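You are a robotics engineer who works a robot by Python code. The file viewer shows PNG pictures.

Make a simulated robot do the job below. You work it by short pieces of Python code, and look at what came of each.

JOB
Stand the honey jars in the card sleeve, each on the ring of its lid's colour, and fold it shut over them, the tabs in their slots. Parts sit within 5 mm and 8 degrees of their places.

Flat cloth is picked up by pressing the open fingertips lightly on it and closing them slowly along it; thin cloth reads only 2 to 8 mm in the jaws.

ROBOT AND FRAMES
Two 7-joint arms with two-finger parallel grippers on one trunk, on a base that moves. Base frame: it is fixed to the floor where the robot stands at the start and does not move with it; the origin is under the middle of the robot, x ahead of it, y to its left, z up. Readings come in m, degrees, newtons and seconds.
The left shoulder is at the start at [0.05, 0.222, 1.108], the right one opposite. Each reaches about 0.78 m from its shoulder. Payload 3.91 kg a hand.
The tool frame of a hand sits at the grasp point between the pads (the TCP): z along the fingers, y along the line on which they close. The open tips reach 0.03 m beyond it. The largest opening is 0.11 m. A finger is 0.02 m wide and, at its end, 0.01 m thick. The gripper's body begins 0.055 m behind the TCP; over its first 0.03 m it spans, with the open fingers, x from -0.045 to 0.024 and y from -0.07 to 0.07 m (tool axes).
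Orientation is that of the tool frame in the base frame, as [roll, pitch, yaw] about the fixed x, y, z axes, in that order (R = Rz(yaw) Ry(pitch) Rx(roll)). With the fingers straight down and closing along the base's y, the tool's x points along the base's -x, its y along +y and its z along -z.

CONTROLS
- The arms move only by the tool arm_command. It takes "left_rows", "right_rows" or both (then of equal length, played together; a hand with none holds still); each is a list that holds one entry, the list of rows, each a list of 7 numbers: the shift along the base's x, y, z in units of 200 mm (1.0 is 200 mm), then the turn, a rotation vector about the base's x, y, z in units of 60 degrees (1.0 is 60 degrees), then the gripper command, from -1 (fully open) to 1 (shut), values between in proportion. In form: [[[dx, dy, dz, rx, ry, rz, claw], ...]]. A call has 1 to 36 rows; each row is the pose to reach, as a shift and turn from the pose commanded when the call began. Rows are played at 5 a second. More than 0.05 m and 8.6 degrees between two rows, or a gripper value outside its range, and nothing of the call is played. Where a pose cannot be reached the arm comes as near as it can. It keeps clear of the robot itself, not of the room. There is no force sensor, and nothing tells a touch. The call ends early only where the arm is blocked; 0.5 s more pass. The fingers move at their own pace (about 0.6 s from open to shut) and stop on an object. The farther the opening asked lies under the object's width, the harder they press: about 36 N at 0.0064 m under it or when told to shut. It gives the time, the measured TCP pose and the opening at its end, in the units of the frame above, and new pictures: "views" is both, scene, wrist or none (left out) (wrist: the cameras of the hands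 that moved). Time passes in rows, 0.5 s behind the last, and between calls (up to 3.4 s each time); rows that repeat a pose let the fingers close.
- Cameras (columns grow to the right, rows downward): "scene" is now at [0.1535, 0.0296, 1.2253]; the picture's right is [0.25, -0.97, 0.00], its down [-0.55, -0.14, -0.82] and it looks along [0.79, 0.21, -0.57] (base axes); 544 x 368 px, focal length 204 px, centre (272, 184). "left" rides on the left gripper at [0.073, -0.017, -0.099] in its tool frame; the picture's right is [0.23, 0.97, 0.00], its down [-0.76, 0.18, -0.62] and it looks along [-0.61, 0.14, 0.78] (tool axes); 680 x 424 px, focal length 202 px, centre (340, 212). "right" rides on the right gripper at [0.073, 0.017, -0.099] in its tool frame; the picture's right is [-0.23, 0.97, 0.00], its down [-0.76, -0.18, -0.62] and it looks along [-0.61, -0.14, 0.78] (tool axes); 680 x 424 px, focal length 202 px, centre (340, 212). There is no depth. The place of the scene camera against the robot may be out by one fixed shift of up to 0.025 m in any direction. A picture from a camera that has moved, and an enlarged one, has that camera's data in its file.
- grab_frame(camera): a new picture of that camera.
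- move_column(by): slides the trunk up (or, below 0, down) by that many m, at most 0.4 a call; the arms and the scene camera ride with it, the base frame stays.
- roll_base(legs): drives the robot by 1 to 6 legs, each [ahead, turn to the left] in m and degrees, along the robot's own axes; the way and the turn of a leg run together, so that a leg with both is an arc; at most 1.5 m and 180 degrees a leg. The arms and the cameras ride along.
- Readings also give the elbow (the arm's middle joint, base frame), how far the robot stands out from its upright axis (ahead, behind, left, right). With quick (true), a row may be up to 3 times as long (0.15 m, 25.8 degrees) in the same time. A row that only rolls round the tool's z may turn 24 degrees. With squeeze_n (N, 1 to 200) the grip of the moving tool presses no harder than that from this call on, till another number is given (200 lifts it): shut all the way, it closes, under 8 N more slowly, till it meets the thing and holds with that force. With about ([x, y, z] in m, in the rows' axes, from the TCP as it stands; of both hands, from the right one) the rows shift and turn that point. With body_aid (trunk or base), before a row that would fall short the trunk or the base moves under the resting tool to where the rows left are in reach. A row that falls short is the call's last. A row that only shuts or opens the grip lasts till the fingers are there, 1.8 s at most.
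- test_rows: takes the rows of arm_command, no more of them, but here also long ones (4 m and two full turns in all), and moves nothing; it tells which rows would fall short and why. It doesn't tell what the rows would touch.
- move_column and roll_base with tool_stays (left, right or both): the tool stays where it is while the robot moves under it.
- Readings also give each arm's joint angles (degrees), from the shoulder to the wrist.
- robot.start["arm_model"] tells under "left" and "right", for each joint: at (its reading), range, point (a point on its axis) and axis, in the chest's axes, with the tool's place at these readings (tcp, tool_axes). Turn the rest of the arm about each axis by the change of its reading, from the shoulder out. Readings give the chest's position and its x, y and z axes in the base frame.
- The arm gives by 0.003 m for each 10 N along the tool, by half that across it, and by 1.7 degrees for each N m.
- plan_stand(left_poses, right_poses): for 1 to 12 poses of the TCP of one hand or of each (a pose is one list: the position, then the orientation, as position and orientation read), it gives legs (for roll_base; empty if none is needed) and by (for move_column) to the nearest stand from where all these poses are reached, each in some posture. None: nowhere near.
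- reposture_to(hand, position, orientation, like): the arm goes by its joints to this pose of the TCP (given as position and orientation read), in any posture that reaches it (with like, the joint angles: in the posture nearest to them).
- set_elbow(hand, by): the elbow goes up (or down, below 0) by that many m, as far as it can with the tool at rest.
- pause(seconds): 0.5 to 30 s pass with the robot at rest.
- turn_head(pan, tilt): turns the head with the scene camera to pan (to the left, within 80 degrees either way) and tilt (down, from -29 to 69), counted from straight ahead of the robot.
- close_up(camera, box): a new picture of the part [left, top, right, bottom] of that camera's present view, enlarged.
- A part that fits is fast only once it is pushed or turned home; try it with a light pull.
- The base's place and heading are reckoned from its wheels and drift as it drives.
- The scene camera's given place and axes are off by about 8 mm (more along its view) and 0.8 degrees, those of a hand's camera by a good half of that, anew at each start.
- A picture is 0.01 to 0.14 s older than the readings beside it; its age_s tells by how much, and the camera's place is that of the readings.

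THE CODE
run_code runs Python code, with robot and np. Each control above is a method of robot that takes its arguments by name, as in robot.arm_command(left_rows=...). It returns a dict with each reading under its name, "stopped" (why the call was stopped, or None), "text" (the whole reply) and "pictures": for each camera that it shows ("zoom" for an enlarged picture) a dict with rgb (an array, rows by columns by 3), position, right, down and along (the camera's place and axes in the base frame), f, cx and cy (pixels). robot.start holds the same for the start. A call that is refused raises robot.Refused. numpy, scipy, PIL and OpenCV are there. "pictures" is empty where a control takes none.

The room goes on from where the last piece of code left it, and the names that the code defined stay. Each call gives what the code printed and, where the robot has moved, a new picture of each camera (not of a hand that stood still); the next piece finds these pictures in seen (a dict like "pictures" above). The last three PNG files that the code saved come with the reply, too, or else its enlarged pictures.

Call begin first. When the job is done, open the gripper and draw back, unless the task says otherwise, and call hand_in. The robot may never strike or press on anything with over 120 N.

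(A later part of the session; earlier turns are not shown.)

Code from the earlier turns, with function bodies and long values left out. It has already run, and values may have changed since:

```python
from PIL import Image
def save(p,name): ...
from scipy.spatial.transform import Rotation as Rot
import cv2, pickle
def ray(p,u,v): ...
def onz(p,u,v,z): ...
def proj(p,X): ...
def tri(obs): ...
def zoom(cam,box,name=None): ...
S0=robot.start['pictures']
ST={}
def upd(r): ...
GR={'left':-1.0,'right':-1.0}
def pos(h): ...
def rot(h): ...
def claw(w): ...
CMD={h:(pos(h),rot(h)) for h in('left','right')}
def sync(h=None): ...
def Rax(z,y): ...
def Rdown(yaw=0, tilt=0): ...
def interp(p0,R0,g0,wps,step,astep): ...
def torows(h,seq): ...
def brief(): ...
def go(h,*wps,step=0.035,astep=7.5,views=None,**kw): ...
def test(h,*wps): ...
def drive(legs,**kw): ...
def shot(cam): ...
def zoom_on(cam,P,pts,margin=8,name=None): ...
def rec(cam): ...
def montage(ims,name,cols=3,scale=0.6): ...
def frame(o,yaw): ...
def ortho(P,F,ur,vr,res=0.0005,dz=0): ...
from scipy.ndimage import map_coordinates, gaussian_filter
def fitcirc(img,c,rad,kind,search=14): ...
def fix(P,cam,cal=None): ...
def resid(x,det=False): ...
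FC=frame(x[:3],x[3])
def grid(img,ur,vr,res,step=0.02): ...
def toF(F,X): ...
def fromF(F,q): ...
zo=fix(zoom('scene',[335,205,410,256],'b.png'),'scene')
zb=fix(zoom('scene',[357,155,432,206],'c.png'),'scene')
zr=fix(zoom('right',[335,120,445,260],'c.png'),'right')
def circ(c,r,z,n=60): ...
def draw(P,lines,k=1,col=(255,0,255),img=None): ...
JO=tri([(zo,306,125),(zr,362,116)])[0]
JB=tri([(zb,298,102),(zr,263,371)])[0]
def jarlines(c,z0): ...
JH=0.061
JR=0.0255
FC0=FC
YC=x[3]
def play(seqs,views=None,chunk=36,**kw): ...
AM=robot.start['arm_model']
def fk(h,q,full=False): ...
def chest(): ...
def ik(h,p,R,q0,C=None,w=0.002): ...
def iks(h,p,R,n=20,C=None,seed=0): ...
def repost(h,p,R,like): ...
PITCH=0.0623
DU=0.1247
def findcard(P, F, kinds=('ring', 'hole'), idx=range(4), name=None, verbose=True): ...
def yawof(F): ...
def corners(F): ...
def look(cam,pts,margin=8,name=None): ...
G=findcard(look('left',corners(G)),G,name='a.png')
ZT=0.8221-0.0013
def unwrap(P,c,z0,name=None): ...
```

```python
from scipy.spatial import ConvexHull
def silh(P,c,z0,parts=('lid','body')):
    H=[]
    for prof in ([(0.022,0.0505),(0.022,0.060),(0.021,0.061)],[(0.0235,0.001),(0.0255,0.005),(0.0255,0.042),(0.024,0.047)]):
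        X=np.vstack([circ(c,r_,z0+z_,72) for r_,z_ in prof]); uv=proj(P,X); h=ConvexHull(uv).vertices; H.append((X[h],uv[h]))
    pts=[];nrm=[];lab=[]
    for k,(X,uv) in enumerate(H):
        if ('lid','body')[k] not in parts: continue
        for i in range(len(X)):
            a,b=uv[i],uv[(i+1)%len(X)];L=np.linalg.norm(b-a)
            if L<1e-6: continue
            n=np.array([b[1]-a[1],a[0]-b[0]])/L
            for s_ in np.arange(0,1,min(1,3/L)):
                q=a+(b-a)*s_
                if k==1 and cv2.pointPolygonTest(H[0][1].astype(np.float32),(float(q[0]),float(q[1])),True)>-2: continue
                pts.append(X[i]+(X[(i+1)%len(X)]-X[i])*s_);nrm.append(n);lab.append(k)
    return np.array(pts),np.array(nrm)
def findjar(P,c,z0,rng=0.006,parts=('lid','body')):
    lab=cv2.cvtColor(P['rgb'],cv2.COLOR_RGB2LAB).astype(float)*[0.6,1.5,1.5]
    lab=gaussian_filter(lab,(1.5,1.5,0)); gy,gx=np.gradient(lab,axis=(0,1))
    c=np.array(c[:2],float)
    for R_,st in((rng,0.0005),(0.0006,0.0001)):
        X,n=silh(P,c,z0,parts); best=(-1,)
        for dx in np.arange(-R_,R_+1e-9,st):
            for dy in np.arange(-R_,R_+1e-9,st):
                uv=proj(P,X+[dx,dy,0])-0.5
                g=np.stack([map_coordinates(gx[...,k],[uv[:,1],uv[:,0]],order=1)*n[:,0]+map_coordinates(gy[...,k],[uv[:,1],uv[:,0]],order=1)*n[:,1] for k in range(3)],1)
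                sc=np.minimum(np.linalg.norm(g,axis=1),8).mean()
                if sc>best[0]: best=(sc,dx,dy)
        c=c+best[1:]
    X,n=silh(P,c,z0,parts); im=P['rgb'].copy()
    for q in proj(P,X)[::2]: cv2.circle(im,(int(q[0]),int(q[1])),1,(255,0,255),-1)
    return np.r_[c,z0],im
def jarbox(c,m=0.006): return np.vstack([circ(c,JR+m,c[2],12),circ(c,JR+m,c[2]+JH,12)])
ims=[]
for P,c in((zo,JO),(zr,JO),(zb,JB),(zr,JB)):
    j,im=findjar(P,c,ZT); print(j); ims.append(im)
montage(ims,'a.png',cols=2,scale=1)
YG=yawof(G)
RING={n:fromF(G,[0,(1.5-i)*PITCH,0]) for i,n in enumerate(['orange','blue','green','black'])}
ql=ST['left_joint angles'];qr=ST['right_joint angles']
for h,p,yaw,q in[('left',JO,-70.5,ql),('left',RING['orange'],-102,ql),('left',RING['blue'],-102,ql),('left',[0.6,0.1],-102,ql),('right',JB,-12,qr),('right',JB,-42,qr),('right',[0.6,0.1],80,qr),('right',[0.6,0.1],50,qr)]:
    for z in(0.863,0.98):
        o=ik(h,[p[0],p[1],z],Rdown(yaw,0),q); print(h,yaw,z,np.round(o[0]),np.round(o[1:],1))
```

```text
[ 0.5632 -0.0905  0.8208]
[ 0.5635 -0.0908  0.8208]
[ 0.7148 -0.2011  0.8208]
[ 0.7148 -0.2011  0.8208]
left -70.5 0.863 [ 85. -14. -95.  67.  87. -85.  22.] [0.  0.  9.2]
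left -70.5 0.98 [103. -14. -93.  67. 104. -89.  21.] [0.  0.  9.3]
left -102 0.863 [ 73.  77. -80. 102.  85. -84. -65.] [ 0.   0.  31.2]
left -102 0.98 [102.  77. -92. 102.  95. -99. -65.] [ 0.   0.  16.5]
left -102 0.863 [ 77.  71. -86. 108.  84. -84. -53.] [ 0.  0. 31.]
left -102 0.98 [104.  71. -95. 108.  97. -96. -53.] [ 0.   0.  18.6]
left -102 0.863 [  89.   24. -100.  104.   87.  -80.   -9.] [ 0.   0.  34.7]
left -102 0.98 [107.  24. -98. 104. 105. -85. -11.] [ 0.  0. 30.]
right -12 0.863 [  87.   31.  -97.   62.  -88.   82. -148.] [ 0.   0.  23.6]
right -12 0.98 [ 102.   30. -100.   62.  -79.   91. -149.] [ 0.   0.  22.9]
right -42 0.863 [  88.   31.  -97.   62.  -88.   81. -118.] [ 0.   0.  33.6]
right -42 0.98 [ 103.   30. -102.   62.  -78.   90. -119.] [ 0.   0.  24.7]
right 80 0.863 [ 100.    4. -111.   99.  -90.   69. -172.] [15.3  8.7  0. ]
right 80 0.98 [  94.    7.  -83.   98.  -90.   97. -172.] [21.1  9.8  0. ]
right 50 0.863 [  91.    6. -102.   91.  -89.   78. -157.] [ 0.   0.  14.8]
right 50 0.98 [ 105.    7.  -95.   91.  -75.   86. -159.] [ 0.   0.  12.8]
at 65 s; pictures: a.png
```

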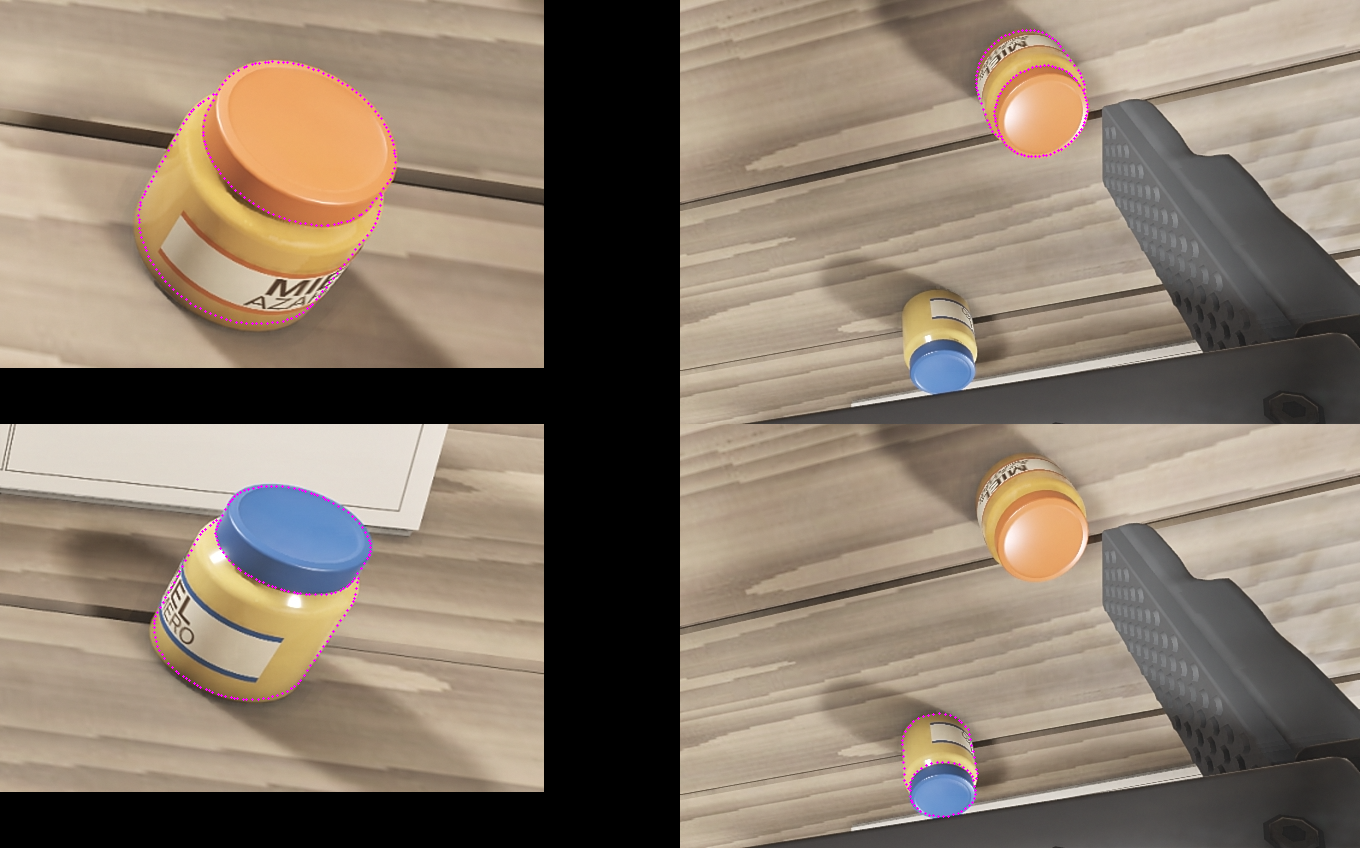

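```python
JB=np.array([0.7148,-0.2011,ZT]);JO=np.array([0.5633,-0.0906,ZT])
Ps=fix(shot('scene'),'scene'); P0=fix(S0['scene'],'scene')
for a,b in[((278,41),(312,86)),((447,48),(428,96))]:
    X,e=tri([(Ps,*a),(P0,*b)]); print(toF(FC0,X),e)
print(toF(FC0,JB))
CMD['right']=(pos('right'),rot('right'))
go('right',([0.66,-0.19,0.98],Rdown(-42,0),claw(0.08)),([JB[0],JB[1],0.93],None))
robot.pause(seconds=0.5)
P=look('right',jarbox(JB),25); j,im=findjar(P,JB,ZT); print(j); Image.fromarray(im).save('a.png'); brief()
```

```text
[ 0.322  -0.1137  0.2761] [0.0002 0.0002]
[ 0.2276 -0.4393  0.2964] [0.001 0.001]
[ 0.1609 -0.4399 -0.0015]
[ 0.7135 -0.2035  0.8208]
left p [0.711  0.3458 0.9926] o [-180.0, 0.0, 168.5] w 0.1102 err [-0.3  0.8  0.3] j [94.0, 59.3, -82.4, 97.1, 93.5, -100.7, 38.7]
right p [ 0.7156 -0.1996  0.9282] o [-179.9, -0.2, 138.0] w 0.0802 err [ 0.8  1.5 -1.8] j [105.7, 27.3, -120.4, 62.7, -66.4, 77.0, -120.9]
t 66.8 base [0.2056, 0.1359, -11.6] chest [0.2046, 0.1368, 1.1138] out [0.619, 0.293, 0.533, 0.416]
at 67 s; pictures: scene, right, a.png
```

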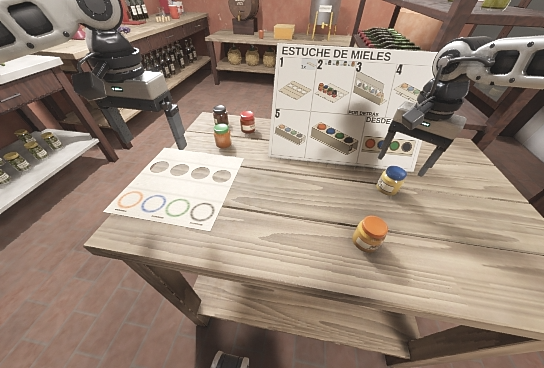

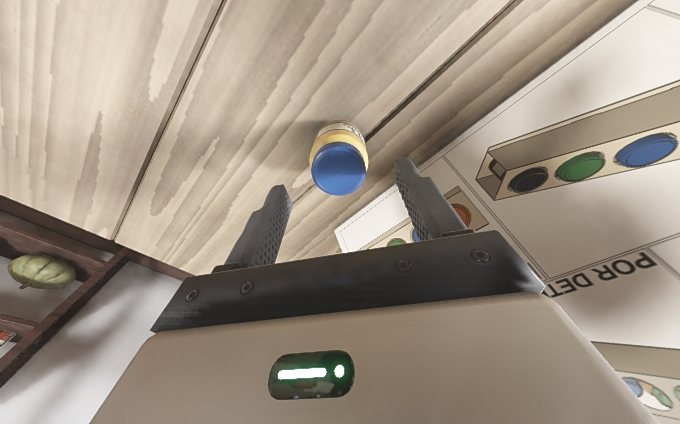

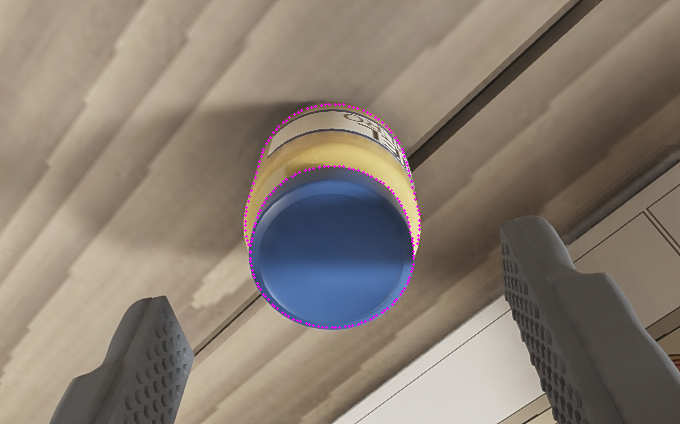

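```python
JB=np.array([0.7140,-0.2025,ZT])
go('right',([JB[0]-0.0005,JB[1]-0.001,ZT+0.042],None),step=0.015)
print(pos('right'))
go('right',(None,None,1.0),squeeze_n=20); go('right',(None,None),(None,None)); brief()
zgR=pos('right')[2]-ZT
go('right',(CMD['right'][0]+[-0.01,0,0.05],None),step=0.015,views='both'); brief()
```

```text
[ 0.7145 -0.2033  0.8632]
left p [0.711  0.3458 0.9925] o [-179.9, 0.0, 168.5] w 0.1102 err [-0.3  0.8  0.2] j [94.0, 59.3, -82.4, 97.1, 93.5, -100.7, 38.7]
right p [ 0.7146 -0.2033  0.8633] o [-179.9, 0.0, 137.8] w 0.0503 err [1.1 0.2 0.5] j [98.5, 27.1, -121.2, 61.8, -69.4, 70.3, -120.8]
t 70.7 base [0.2056, 0.1359, -11.6] chest [0.2046, 0.1368, 1.1138] out [0.618, 0.293, 0.533, 0.415]
left p [0.7111 0.3448 0.9928] o [-180.0, 0.0, 168.5] w 0.1102 err [-0.2 -0.2  0.5] j [94.0, 59.3, -82.4, 97.1, 93.5, -100.7, 38.7]
right p [ 0.7049 -0.2035  0.9135] o [180.0, 0.0, 137.8] w 0.0503 err [1.4 0.  0.7] j [104.6, 30.0, -119.8, 66.8, -68.9, 75.2, -119.0]
t 72.0 base [0.2056, 0.1359, -11.6] chest [0.2048, 0.1367, 1.1138] out [0.61, 0.293, 0.533, 0.429]
at 72 s; pictures: scene, right
```

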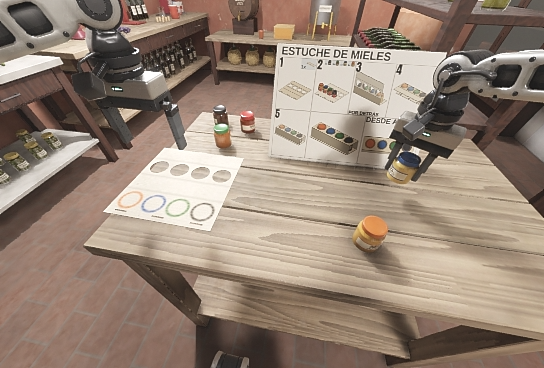

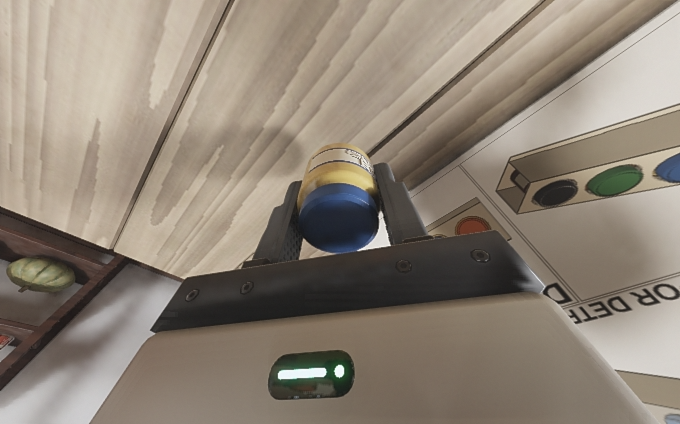

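```python
def place(h,xy,zc,w=0.075,lift=0.09):
    go(h,([xy[0],xy[1],zc+0.012],None),step=0.015)
    go(h,([xy[0],xy[1],zc+0.002],None),step=0.004)
    go(h,([xy[0],xy[1],zc-0.0006],None),(None,None),step=0.002)
    print('down at',pos(h),np.round((pos(h)-CMD[h][0])*1000,1))
    go(h,(None,None,claw(w))); go(h,(None,None))
    go(h,(CMD[h][0]+[0,0,lift],None),step=0.02)
go('right',([0.69,-0.19,0.96],None),([0.62,0.07,0.96],Rdown(50.3,0)),step=0.025)
place('right',[0.62,0.07],ZT+zgR)
go('right',([0.45,-0.22,1.05],Rdown(-12,0)),views='scene'); brief()
```

```text
down at [0.6213 0.0698 0.8619] [ 1.3 -0.2 -0.8]
left p [0.7113 0.345  0.9928] o [-179.9, 0.0, 168.5] w 0.1102 err [-0.   0.   0.5] j [94.0, 59.3, -82.4, 97.0, 93.5, -100.7, 38.7]
right p [ 0.4517 -0.22    1.0498] o [179.7, 0.1, 167.8] w 0.0753 err [ 1.7  0.  -0.2] j [135.8, 74.7, -112.4, 125.5, -67.6, 100.8, -129.0]
t 83.6 base [0.2057, 0.1359, -11.6] chest [0.2035, 0.1374, 1.1139] out [0.501, 0.293, 0.533, 0.57]
at 84 s; pictures: scene, right
```

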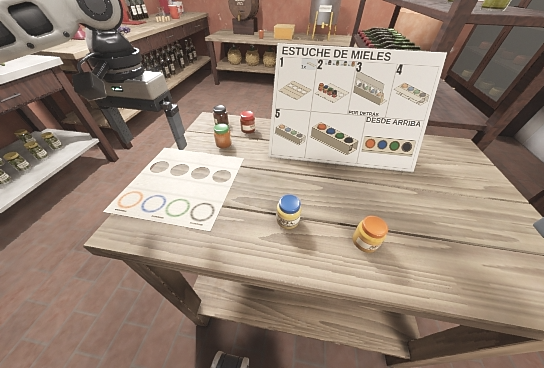

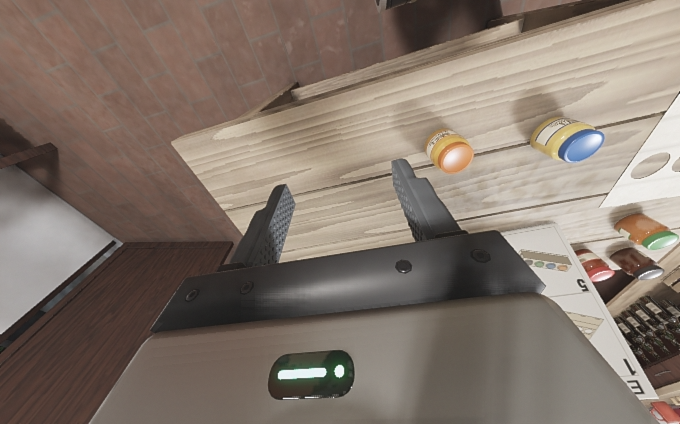

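```python
JB=np.array([0.621,0.07,ZT])
P=look('scene',jarbox(JB),6); js,im0=findjar(P,JB,ZT); U=unwrap(P,js,ZT)
go('left',([0.64,0.2,0.99],Rdown(-60,0),claw(0.08)),([js[0],js[1],0.93],Rdown(YG-90,0)))
upd(robot.pause(seconds=0.5))
P=look('left',jarbox(JB),25); j,im=findjar(P,JB,ZT); print(js,j); montage([im0,im],'a.png',2,1); Image.fromarray(U).save('b.png'); brief()
```

```text
[0.6204 0.0678 0.8208] [0.6182 0.0707 0.8208]
left p [0.6192 0.0664 0.9301] o [179.9, -0.2, 77.7] w 0.08 err [-1.2 -1.4  0.1] j [87.5, 17.9, -86.1, 95.8, 87.7, -93.5, -12.6]
right p [ 0.4516 -0.2202  1.0497] o [179.7, 0.1, 167.9] w 0.0753 err [ 1.6 -0.2 -0.3] j [135.6, 74.7, -112.5, 125.7, -67.9, 100.7, -129.0]
t 87.3 base [0.2056, 0.1359, -11.6] chest [0.2048, 0.1357, 1.1146] out [0.476, 0.293, 0.35, 0.571]
at 87 s; pictures: scene, left, a.png, b.png
```

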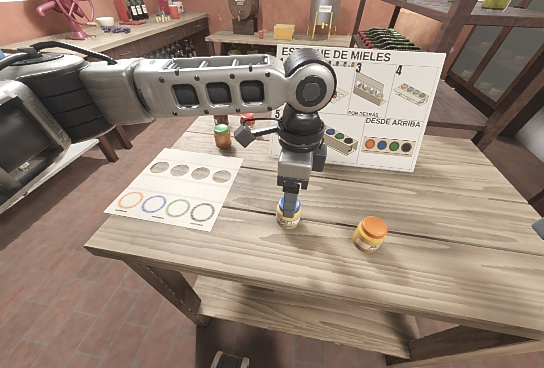

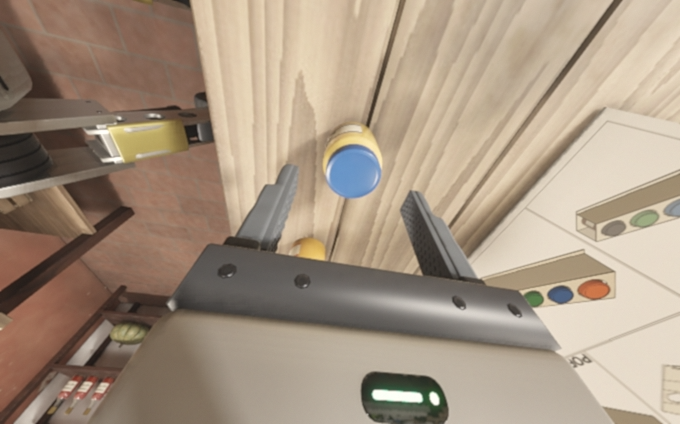

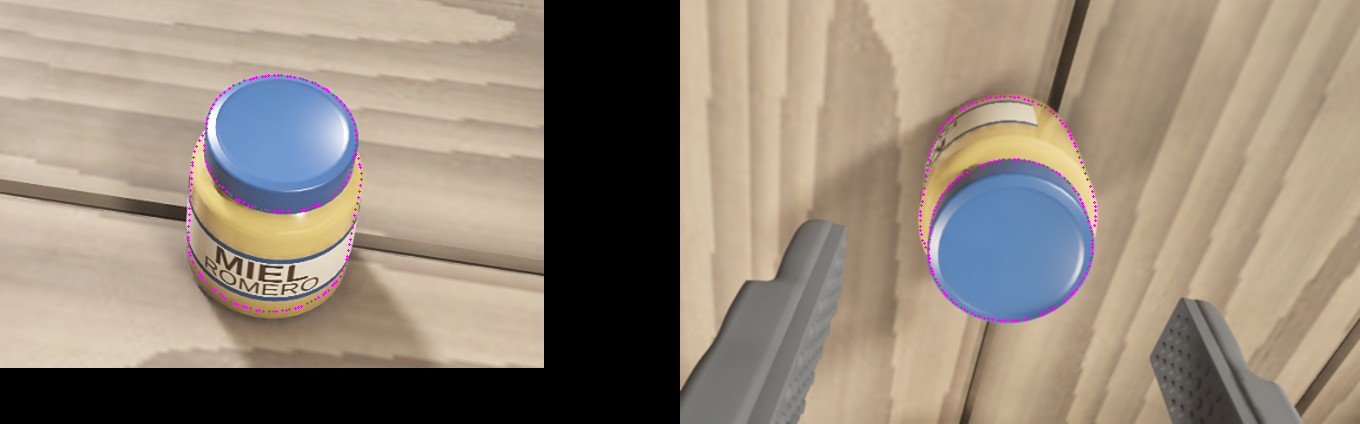

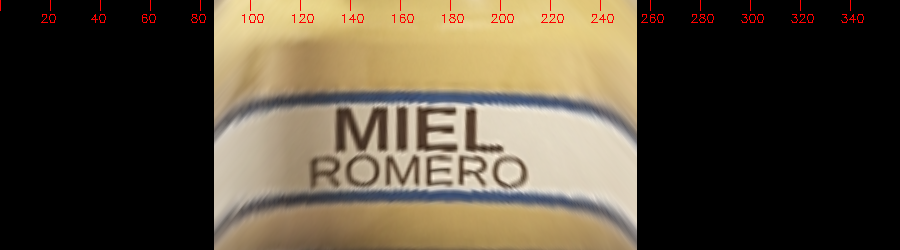

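```python
def pick(h,xy,z0=None):
    z0=ZT if z0 is None else z0
    go(h,([xy[0],xy[1],z0+0.042],None),step=0.015)
    go(h,(None,None,1.0),squeeze_n=20); go(h,(None,None),(None,None))
    upd(robot.pause(seconds=0.5))
    c=np.r_[pos(h)[:2],z0]
    P=look(h,jarbox(c),20); j,im=findjar(P,c,z0)
    off=rot(h).inv().apply(j-pos(h)); print('width',ST[h+'_gripper_width'],'jar in tool',off*1000)
    return off,im
offB,im=pick('left',[0.6197,0.0697]); Image.fromarray(im).save('a.png')
go('left',(CMD['left'][0]+[0,0,0.05],None),step=0.015)
go('left',([RING['blue'][0],RING['blue'][1],0.93],None),step=0.025)
upd(robot.pause(seconds=0.5))
Gl=findcard(look('left',corners(G)),G,name='b.png')
Gs=findcard(look('scene',corners(G)),G)
print(G[0]); brief()
```

```text
width 0.0508 jar in tool [-0.4312 -0.9289 40.5972]
card [0.6621 0.3576 0.8223] -11.95 n 3 scale 1.0066 res 0.57
card [0.6627 0.3565 0.8223] -12.22 n 6 scale 0.999 res 0.17
[0.6613 0.3565 0.8223]
left p [0.6691 0.3864 0.9308] o [180.0, -0.2, 77.7] w 0.0508 err [ 1.2 -0.6  0.8] j [85.4, 71.9, -83.2, 109.4, 89.2, -92.7, -53.0]
right p [ 0.4517 -0.2202  1.0497] o [179.7, 0.1, 167.9] w 0.0753 err [ 1.7 -0.2 -0.3] j [138.4, 74.3, -115.4, 125.6, -67.4, 100.1, -129.4]
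t 96.1 base [0.2056, 0.1359, -11.6] chest [0.2045, 0.1368, 1.1132] out [0.458, 0.293, 0.562, 0.57]
at 96 s; pictures: scene, left, a.png, b.png
```

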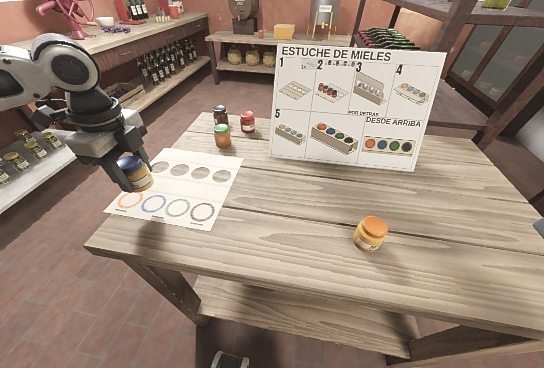

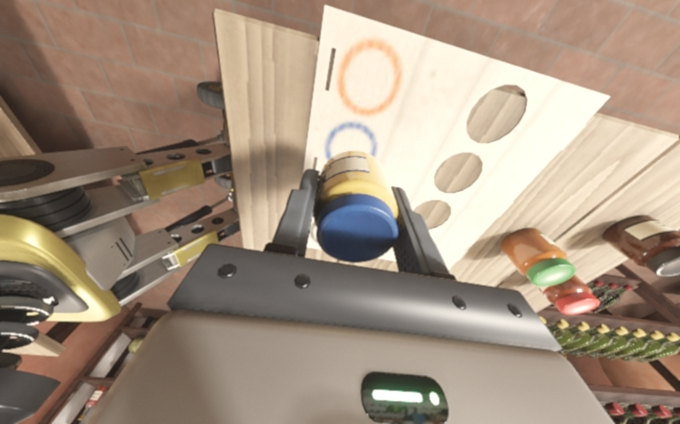

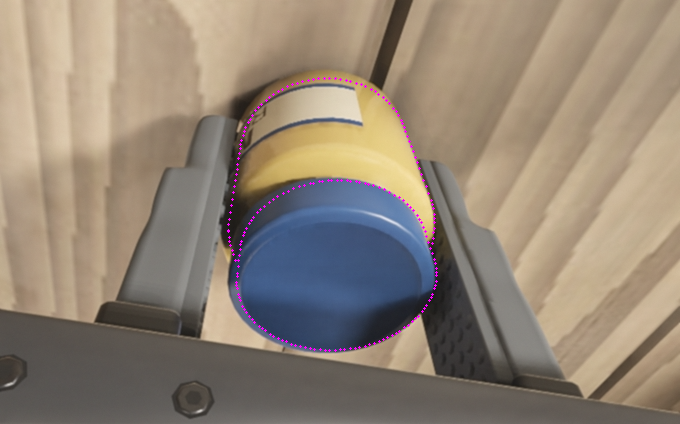

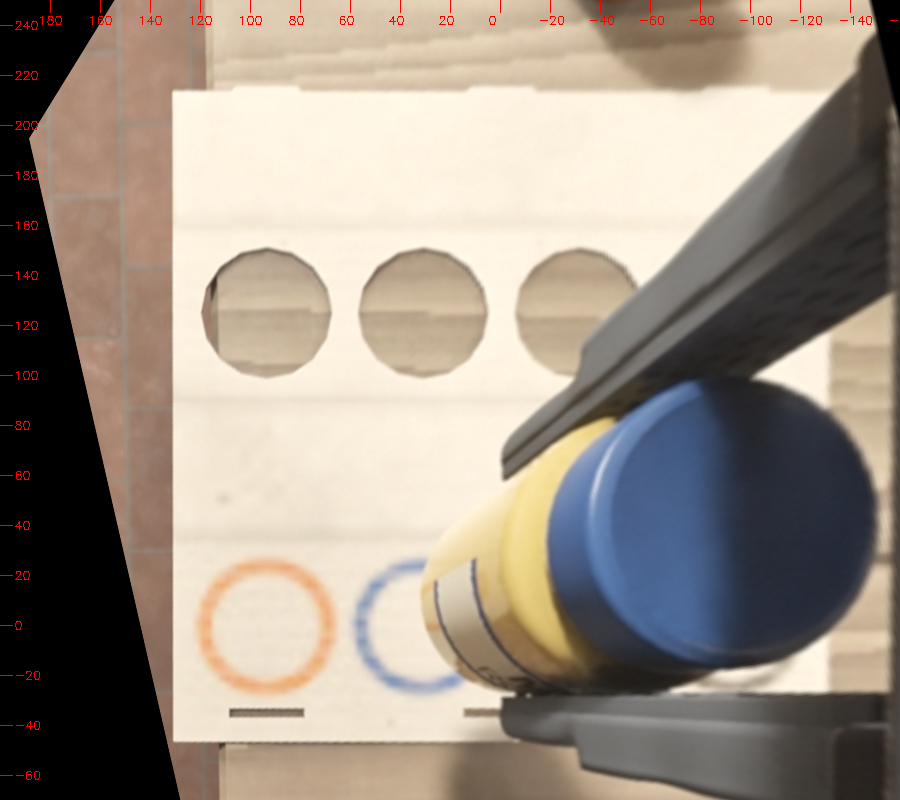

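```python
def servo(h,target,n=3,tol=0.0005,axes=(0,1,2),gain=0.8):
    for i in range(n):
        e=np.array(target)-pos(h); m=np.zeros(3); m[list(axes)]=1; e*=m
        if np.abs(e).max()<tol: break
        go(h,(CMD[h][0]+gain*e,None))
def place2(h,target,off,w=0.07,lift=0.09):
    t=np.array(target)-CMD[h][1].apply(off)
    go(h,(t+[0,0,0.012],None),step=0.015)
    go(h,(t+[0,0,0.004],None),(None,None),step=0.004)
    servo(h,t,axes=(0,1))
    c=CMD[h][0].copy(); c[2]=t[2]-0.001
    go(h,(c,None),(None,None),step=0.0015)
    print('down, error mm',np.round((pos(h)-t)*1000,1))
    go(h,(None,None,claw(w))); go(h,(None,None))
    go(h,(CMD[h][0]+[0,0,lift],None),step=0.02)
G=frame([0.6623,0.3569,0.8221],-12.2);YG=-12.2
RING={n:fromF(G,[0,(1.5-i)*PITCH,0]) for i,n in enumerate(['orange','blue','green','black'])}
place2('left',RING['blue'],offB*[1,0.3,1])
upd(robot.pause(seconds=0.5))
def checkjar(cam,n,F,name=None):
    c=fromF(F,[0,(1.5-['orange','blue','green','black'].index(n))*PITCH,0])
    P=look(cam,np.vstack([jarbox(c),corners(F)]),10)
    F2=findcard(P,F)
    P=look(cam,jarbox(c),15); j,im=findjar(P,c,c[2])
    print(cam,n,'off ring (u,v) mm',np.round((toF(F2,j)-toF(F,c))[:2]*1000,1)); return im
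montage([checkjar('left','blue',G),checkjar('scene','blue',G)],'a.png',2,1)
```

```text
down, error mm [-0.   1.1  0.9]
card [0.6627 0.3559 0.8221] -12.18 n 4 scale 1.0013 res 0.52
left blue off ring (u,v) mm [-1.1  2.3]
card [0.6629 0.3567 0.8221] -12.19 n 6 scale 1.0018 res 0.34
scene blue off ring (u,v) mm [-1.3  1.6]
at 103 s; pictures: scene, left, a.png
```

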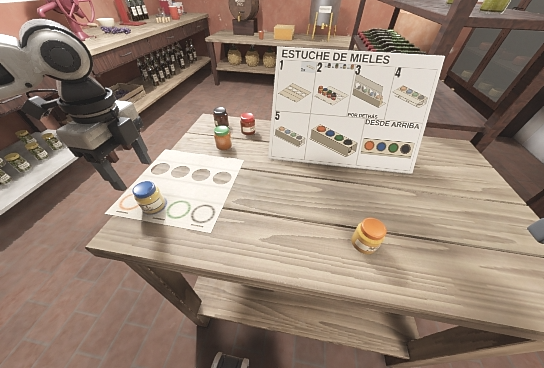

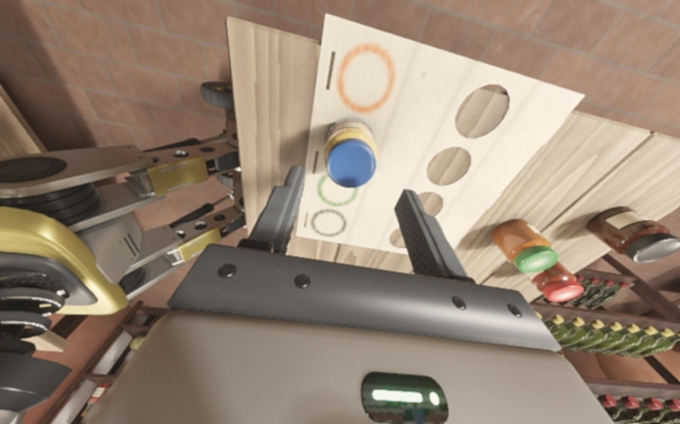

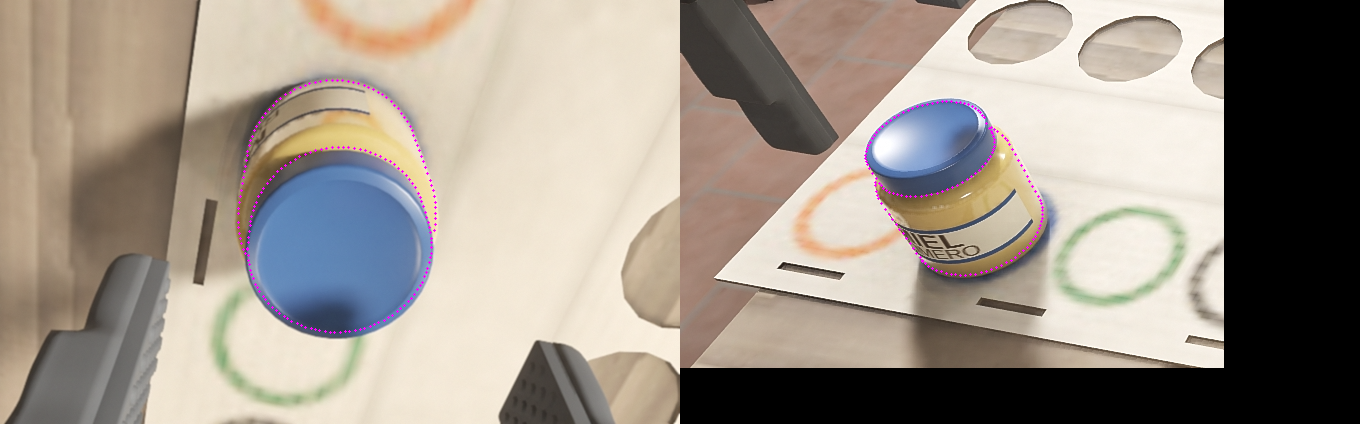

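```python
go('left',([0.66,0.36,0.97],None,claw(0.08)),([0.60,0.05,0.97],Rdown(-70.5,0)),([JO[0],JO[1],0.93],None))
upd(robot.pause(seconds=0.5))
P=look('left',jarbox(JO),25); j,im0=findjar(P,JO,ZT); print(j,JO)
offO,im=pick('left',(j[:2]+JO[:2])/2); montage([im0,im],'a.png',2,1)
go('left',(CMD['left'][0]+[0,0,0.05],None),step=0.015)
go('left',(CMD['left'][0]+[0,0,0.05],None),([RING['orange'][0],RING['orange'][1],0.963],Rdown(YG-90,0)),step=0.025,views='both'); brief()
```

```text
[ 0.5633 -0.0894  0.8208] [ 0.5633 -0.0906  0.8208]
width 0.0509 jar in tool [ 1.0035  0.4615 42.8   ]
left p [0.6828 0.4467 0.9623] o [179.9, 0.0, 77.8] w 0.0509 err [ 0.8 -1.5 -0.7] j [79.3, 76.7, -73.0, 102.5, 88.9, -96.8, -65.0]
right p [ 0.4516 -0.2202  1.0497] o [179.7, 0.1, 167.9] w 0.0753 err [ 1.6 -0.2 -0.3] j [134.8, 75.5, -114.1, 126.9, -69.7, 98.9, -129.1]
t 118.8 base [0.2056, 0.1359, -11.6] chest [0.204, 0.1364, 1.1278] out [0.46, 0.293, 0.569, 0.572]
at 119 s; pictures: scene, left, a.png
```

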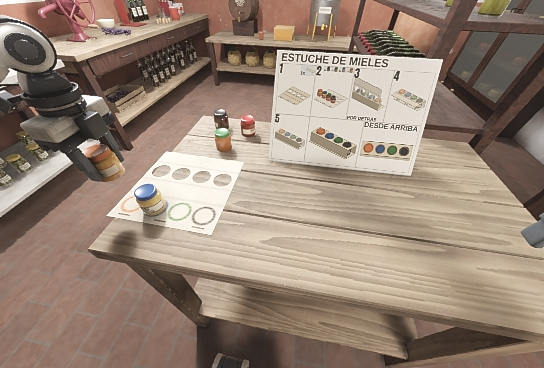

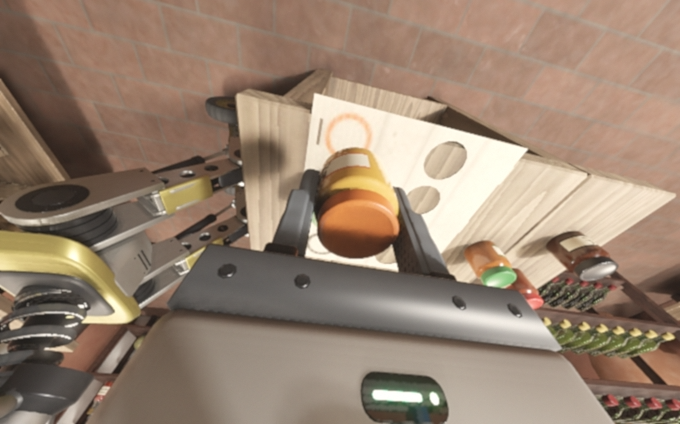

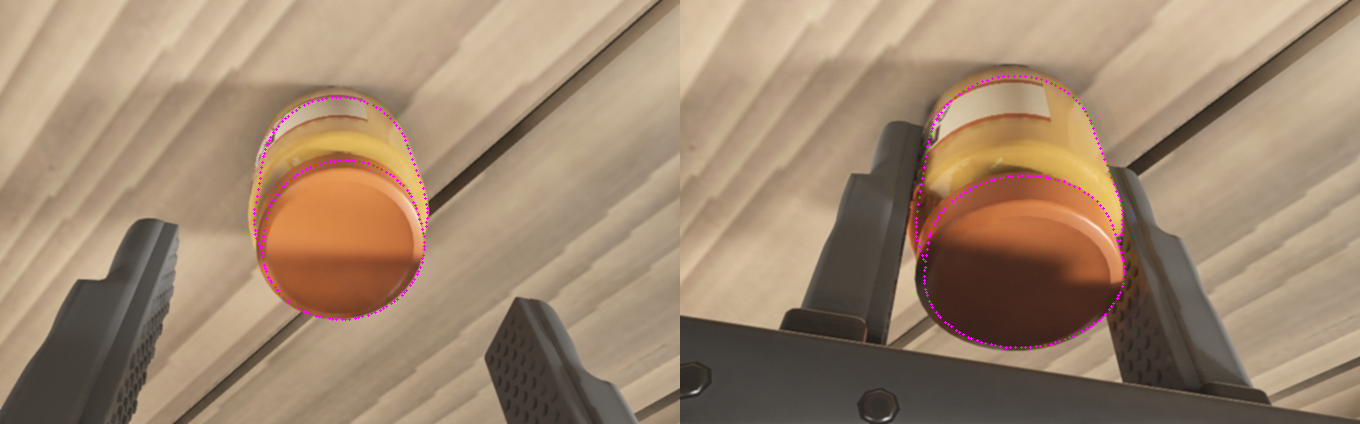

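```python
G=frame([0.6628,0.3563,0.8221],-12.2)
RING={n:fromF(G,[0,(1.5-i)*PITCH,0]) for i,n in enumerate(['orange','blue','green','black'])}
place2('left',RING['orange'],offO*[1,0,1])
upd(robot.pause(seconds=0.5))
PROF=[[(0.0226,0.0505),(0.0226,0.060),(0.0216,0.0612)],[(0.0245,0.0005),(0.026,0.003),(0.026,0.042),(0.0245,0.047)]]
def silh(P,c,z0,parts=('lid','body')):
    H=[]
    for prof in PROF:
        X=np.vstack([circ(c,r_,z0+z_,72) for r_,z_ in prof]); uv=proj(P,X); h=ConvexHull(uv).vertices; H.append((X[h],uv[h]))
    pts=[];nrm=[]
    for k,(X,uv) in enumerate(H):
        if ('lid','body')[k] not in parts: continue
        for i in range(len(X)):
            a,b=uv[i],uv[(i+1)%len(X)];L=np.linalg.norm(b-a)
            if L<1e-6: continue
            n=np.array([b[1]-a[1],a[0]-b[0]])/L
            for s_ in np.arange(0,1,min(1,3/L)):
                q=a+(b-a)*s_
                if k==1 and cv2.pointPolygonTest(H[0][1].astype(np.float32),(float(q[0]),float(q[1])),True)>-2: continue
                pts.append(X[i]+(X[(i+1)%len(X)]-X[i])*s_);nrm.append(n)
    return np.array(pts),np.array(nrm)
ims=[checkjar('left','orange',G),checkjar('scene','orange',G),checkjar('left','blue',G),checkjar('scene','blue',G)]
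montage(ims,'a.png',2,1)
```

```text
down, error mm [-0.2  0.8 -0.2]
card [0.6613 0.3564 0.8221] -12.22 n 3 scale 0.9992 res 0.36
left orange off ring (u,v) mm [-0.5  0.3]
card [0.6628 0.3568 0.8221] -12.18 n 6 scale 1.0015 res 0.34
scene orange off ring (u,v) mm [0.5 1.4]
card [0.6613 0.3564 0.8221] -12.22 n 3 scale 0.9992 res 0.36
left blue off ring (u,v) mm [-1.  1.]
card [0.6629 0.3568 0.8221] -12.19 n 6 scale 1.0016 res 0.32
scene blue off ring (u,v) mm [-0.6  1.6]
at 125 s; pictures: scene, left, a.png
```

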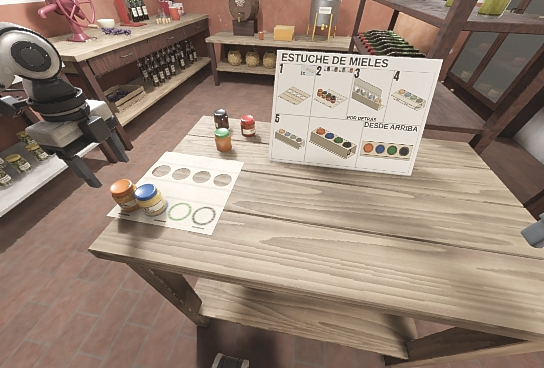

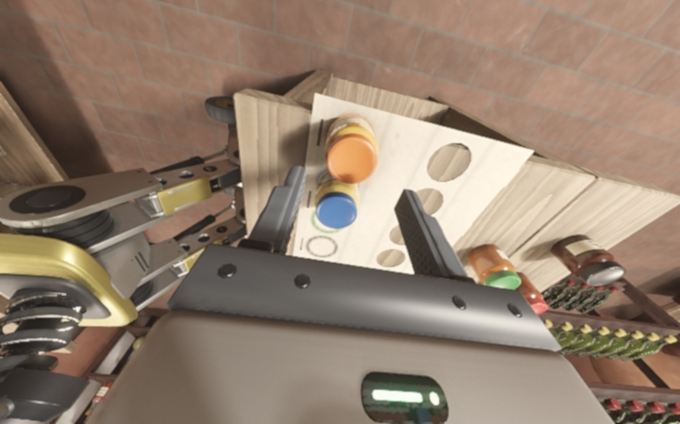

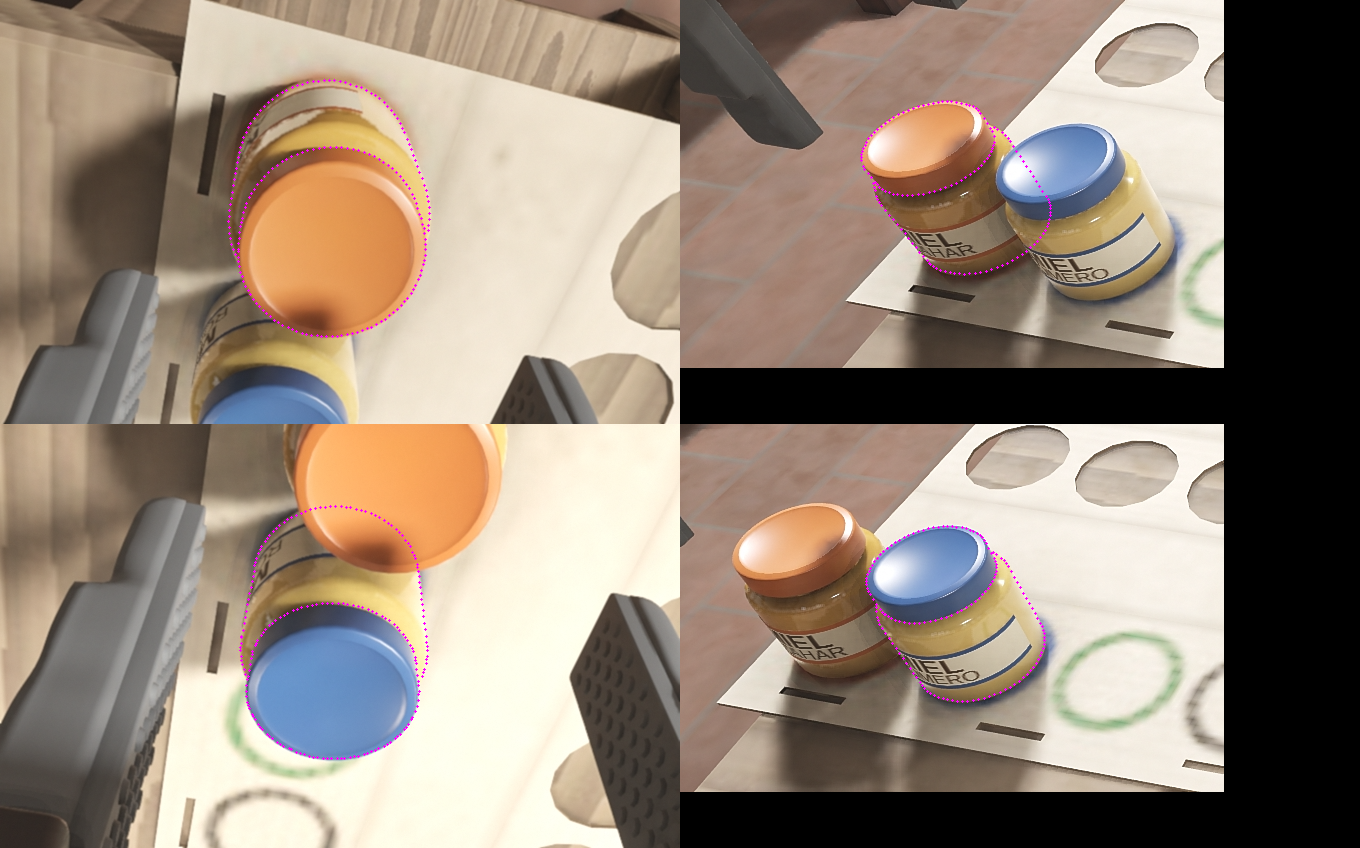

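```python
U1,L1,L2,L3=0.035,0.055,0.069,0.0535
HZ=-0.00065; SG=0.027; VG=0.146
def chain(a1,a2,a3):
    t=np.radians(np.cumsum([a1,a2,a3])); d=np.c_[np.cos(t),np.sin(t)]
    h1=np.array([U1,HZ]);h2=h1+L1*d[0];h3=h2+L2*d[1]
    return h1,h2,h3,d[2]
def foldpose(F,a1,a2,a3,side=-1):
    h1,h2,h3,d=chain(a1,a2,a3); g=h3+SG*d
    p=fromF(F,[g[0],VG,g[1]]); xa=side*(d[0]*F[1]+d[1]*np.array([0,0,1.])); za=-F[2]
    return p,Rot.from_matrix(np.column_stack([xa,np.cross(za,xa),za]))
PATH=[(0,0,0),(20,12,0),(45,15,0),(70,15,0),(90,15,0),(90,40,0),(90,65,0),(90,84,0),(90,84,30),(90,84,60),(90,84,92),(90,90,90)]
def standC(F,u,v,z):
    c=fromF(F,[u,v,0]);c[2]=z
    return c,np.column_stack([-F[2],F[1],[0,0,1]])
for h in('left',):
  for (u,v,z) in[(0,0.70,1.11),(0,0.70,1.0),(-0.08,0.70,1.0),(0,0.78,1.0),(-0.08,0.76,1.05)]:
    C=standC(G,u,v,z)
    for side in(-1,1):
        rng=np.random.default_rng(1);rg=np.array(AM[h]['range']);best=None
        for tr in range(6):
            q=rng.uniform(rg[:,0],rg[:,1]);q[0]=abs(q[0])%140;q[1]=30
            q=ik(h,*foldpose(G,*PATH[0],side),q,C)[0];qs=[];ms=[];ok=True
            for a in PATH:
                q,e,an,m=ik(h,*foldpose(G,*a,side),q,C); qs.append(q);ms.append(m)
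                if e>2 or an>1: ok=False;break
            if ok and np.abs(np.diff(qs,axis=0)).max()<50 and(best is None or min(ms)>best[0]): best=(min(ms),qs)
        print(u,v,z,side,None if best is None else (round(best[0]),np.round(best[1][0]),np.round(best[1][4]),np.round(best[1][-1])))
```

```text
0 0.7 1.11 -1 (17, array([  1.,  -6.,  -1.,  94., -14.,  -5.,  98.]), array([ 38.,  10., -59., 101., -41., -68.,  53.]), array([ 37.,   4., -72.,  78., -55., -66., -88.]))
0 0.7 1.11 1 None
0 0.7 1.0 -1 (24, array([  7.,   6., -11., 111., -21., -30., 115.]), array([ 52.,   8., -56., 107., -27., -79.,  42.]), array([  47.,    6.,  -70.,   93.,  -40.,  -75., -103.]))
0 0.7 1.0 1 None
-0.08 0.7 1.0 -1 (22, array([  5.,  12.,   0., 111.,   3., -27.,  99.]), array([ 43.,  17., -43., 117., -22., -72.,  34.]), array([  43.,   20.,  -65.,  104.,  -37.,  -70., -105.]))
-0.08 0.7 1.0 1 None
0 0.78 1.0 -1 (22, array([ 21.,   3., -10.,  92., -20., -25., 115.]), array([ 66.,  11., -65.,  88., -18., -69.,  56.]), array([ 60.,   4., -76.,  73., -31., -66., -91.]))
0 0.78 1.0 1 None
-0.08 0.76 1.05 -1 (32, array([ 14.,   9.,  -1.,  91.,   5., -14.,  93.]), array([ 48.,  20., -51., 101., -25., -61.,  48.]), array([ 46.,  16., -68.,  85., -41., -60., -92.]))
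-0.08 0.76 1.05 1 None
at 125 s; pictures: none, as the robot has not moved
```

```python
def fromB(q):
    bx,by,bh=ST['robot x, y, heading']; F=frame([bx,by,0],bh); return fromF(F,q)
def head(): return ST['robot x, y, heading'][2]
go('left',(CMD['left'][0]+[0,0,0.06],None))
play({'left':interp(*CMD['left'],GR['left'],[(fromB([0.36,0.16,1.04]),Rdown(head(),10),-1)],0.035,7.5),
      'right':interp(*CMD['right'],GR['right'],[(fromB([0.34,-0.2,1.04]),Rdown(head(),10),-1)],0.035,7.5)})
def inG(): return toF(G,np.r_[ST['robot x, y, heading'][:2],0.8221])[:2], head()-yawof(G)
print(inG())
drive([[-0.12,0],[0,89.4]]); print(inG())
r=upd(robot.turn_head(pan=0,tilt=35)); brief()
```

```text
(array([-0.4003, -0.312 ]), np.float64(0.5999999999999996))
(array([-0.5198, -0.3097]), np.float64(90.2))
left p [0.0025 0.5479 1.0395] o [180.0, 10.2, -101.7] w 0.1101 err [-0.3  0.1 -0.2] j [93.8, 48.5, -72.7, 126.6, 94.1, -102.6, 78.1]
right p [0.352  0.4564 1.0398] o [179.7, 9.8, -101.6] w 0.11 err [-0.3  0.2  0.1] j [130.4, 56.8, -112.2, 131.0, -75.1, 82.1, -110.2]
t 135.0 base [0.0893, 0.1634, 78.0] chest [0.0872, 0.1605, 1.1297] out [0.394, 0.293, 0.498, 0.526]
at 135 s; pictures: scene, right, left
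```

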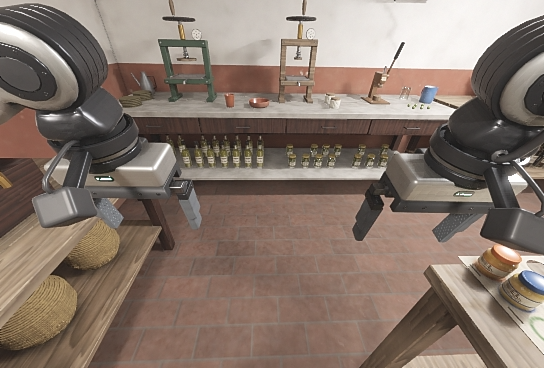

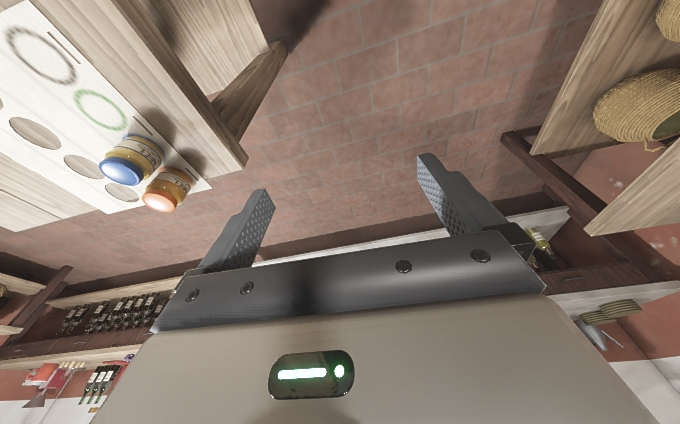

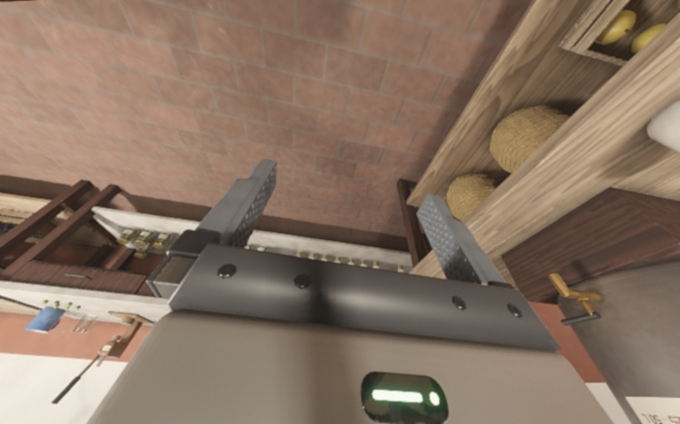

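```python
def toB(X):
    bx,by,bh=ST['robot x, y, heading']; return toF(frame([bx,by,0],bh),X)
Ps=fix(shot('scene'),'scene'); Pl=fix(shot('left'),'left')
print('leg',toB(onz(Ps,173,249,0)),toB(onz(Pl,399,180,0)))
print('front counter',toB(onz(Ps,272,195,0.0)),toB(onz(Ps,400,200,0.0)))
print('left top edge', [toB(onz(Pl,u,v,0.85)) for u,v in[(410,271),(680,50)]])
r=upd(robot.turn_head(pan=55,tilt=20)); save(r['pictures']['scene'],'a.png'); Pq=fix(r['pictures']['scene'],'scene')
print(toB(np.array(ST['left_elbow'])),toB(np.array(ST['right_elbow'])))
```

```text
leg [1.0827 0.6971 0.    ] [1.071 0.695 0.   ]
front counter [ 1.7342 -0.0097  0.    ] [ 1.6968 -1.2482  0.    ]
left top edge [array([0.7676, 0.4527, 0.85  ]), array([0.2333, 0.4687, 0.85  ])]
[0.2556 0.4349 1.1505] [ 0.1885 -0.4586  1.2384]
at 137 s; pictures: scene, a.png
```

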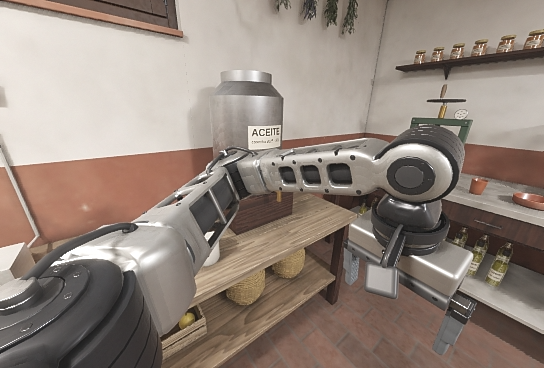

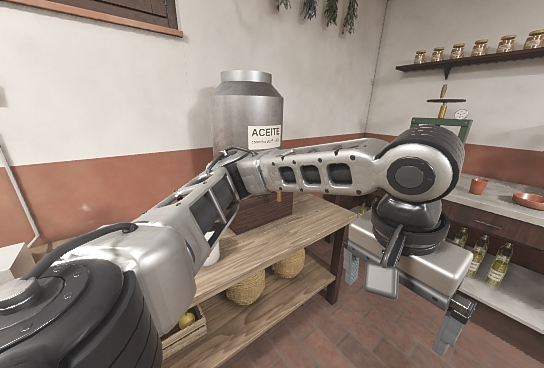

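```python
X,e=tri([(Pl,578,300),(Pq,279,196)]); print('tap',toB(X),e)
X,e=tri([(Pl,410,271),(Pq,358,213)]); print('top corner',toB(X),e)
if toB(X)[1]>0.58:
    upd(robot.turn_head(pan=-30,tilt=40))
    drive([[0.9,0]]); print(inG())
    drive([[0,-75]]); print(inG()); brief()
```

```text
tap [0.5518 0.6671 0.9695] [0.0036 0.0036]
top corner [1.3546 0.8124 0.5641] [0.0306 0.0306]
(array([-0.5207,  0.5597]), np.float64(89.7))
(array([-0.5235,  0.5617]), np.float64(13.399999999999999))
left p [0.6268 1.1837 1.0408] o [180.0, 10.1, -178.5] w 0.1101 err [0. 0. 0.] j [93.8, 48.6, -72.6, 126.6, 94.1, -102.7, 78.0]
right p [0.6169 0.823  1.0409] o [179.7, 9.9, -178.6] w 0.11 err [0. 0. 0.] j [130.4, 56.8, -112.2, 131.0, -75.1, 82.2, -110.2]
t 146.9 base [0.2698, 1.0159, 1.2] chest [0.2692, 1.0133, 1.1295] out [0.394, 0.293, 0.499, 0.526]
at 147 s; pictures: scene, right, left
```

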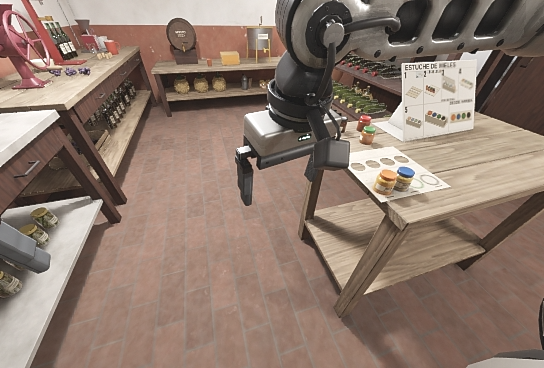

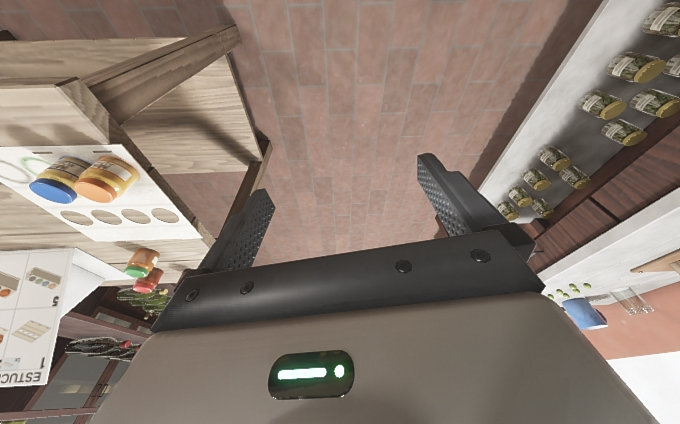

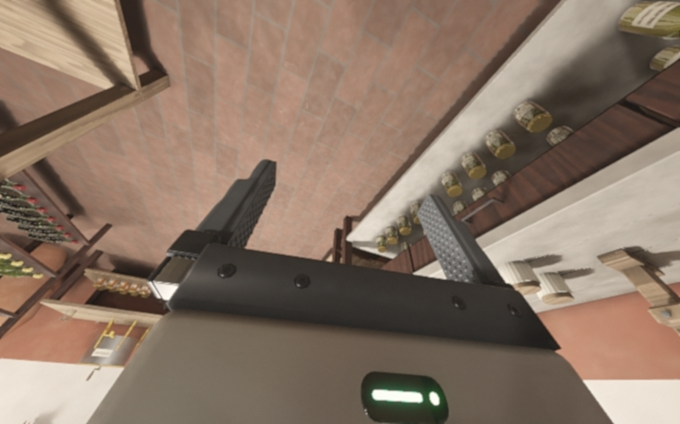

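```python
drive([[0.49,0],[0,-103.0]]); print(inG())
upd(robot.turn_head(pan=10,tilt=42))
Ps=look('scene',corners(G),25)
Image.fromarray(grid(ortho(Ps,G,(-0.12,0.28),(-0.2,0.2),0.0005),(-0.12,0.28),(-0.2,0.2),0.0005)).save('a.png'); brief()
```

```text
(array([-0.0578,  0.6696]), np.float64(-92.2))
left p [0.8158 0.6331 1.04  ] o [-180.0, 10.2, 75.9] w 0.1101 err [-0.1  0.1  0. ] j [93.7, 48.6, -72.6, 126.6, 94.0, -102.7, 78.0]
right p [0.4704 0.7368 1.0404] o [179.7, 9.8, 76.0] w 0.11 err [-0.2  0.1  0. ] j [130.3, 56.8, -112.1, 130.9, -75.1, 82.2, -110.2]
t 155.6 base [0.7478, 1.023, -104.4] chest [0.7474, 1.0218, 1.1296] out [0.394, 0.293, 0.498, 0.526]
at 156 s; pictures: scene, right, left, a.png
```

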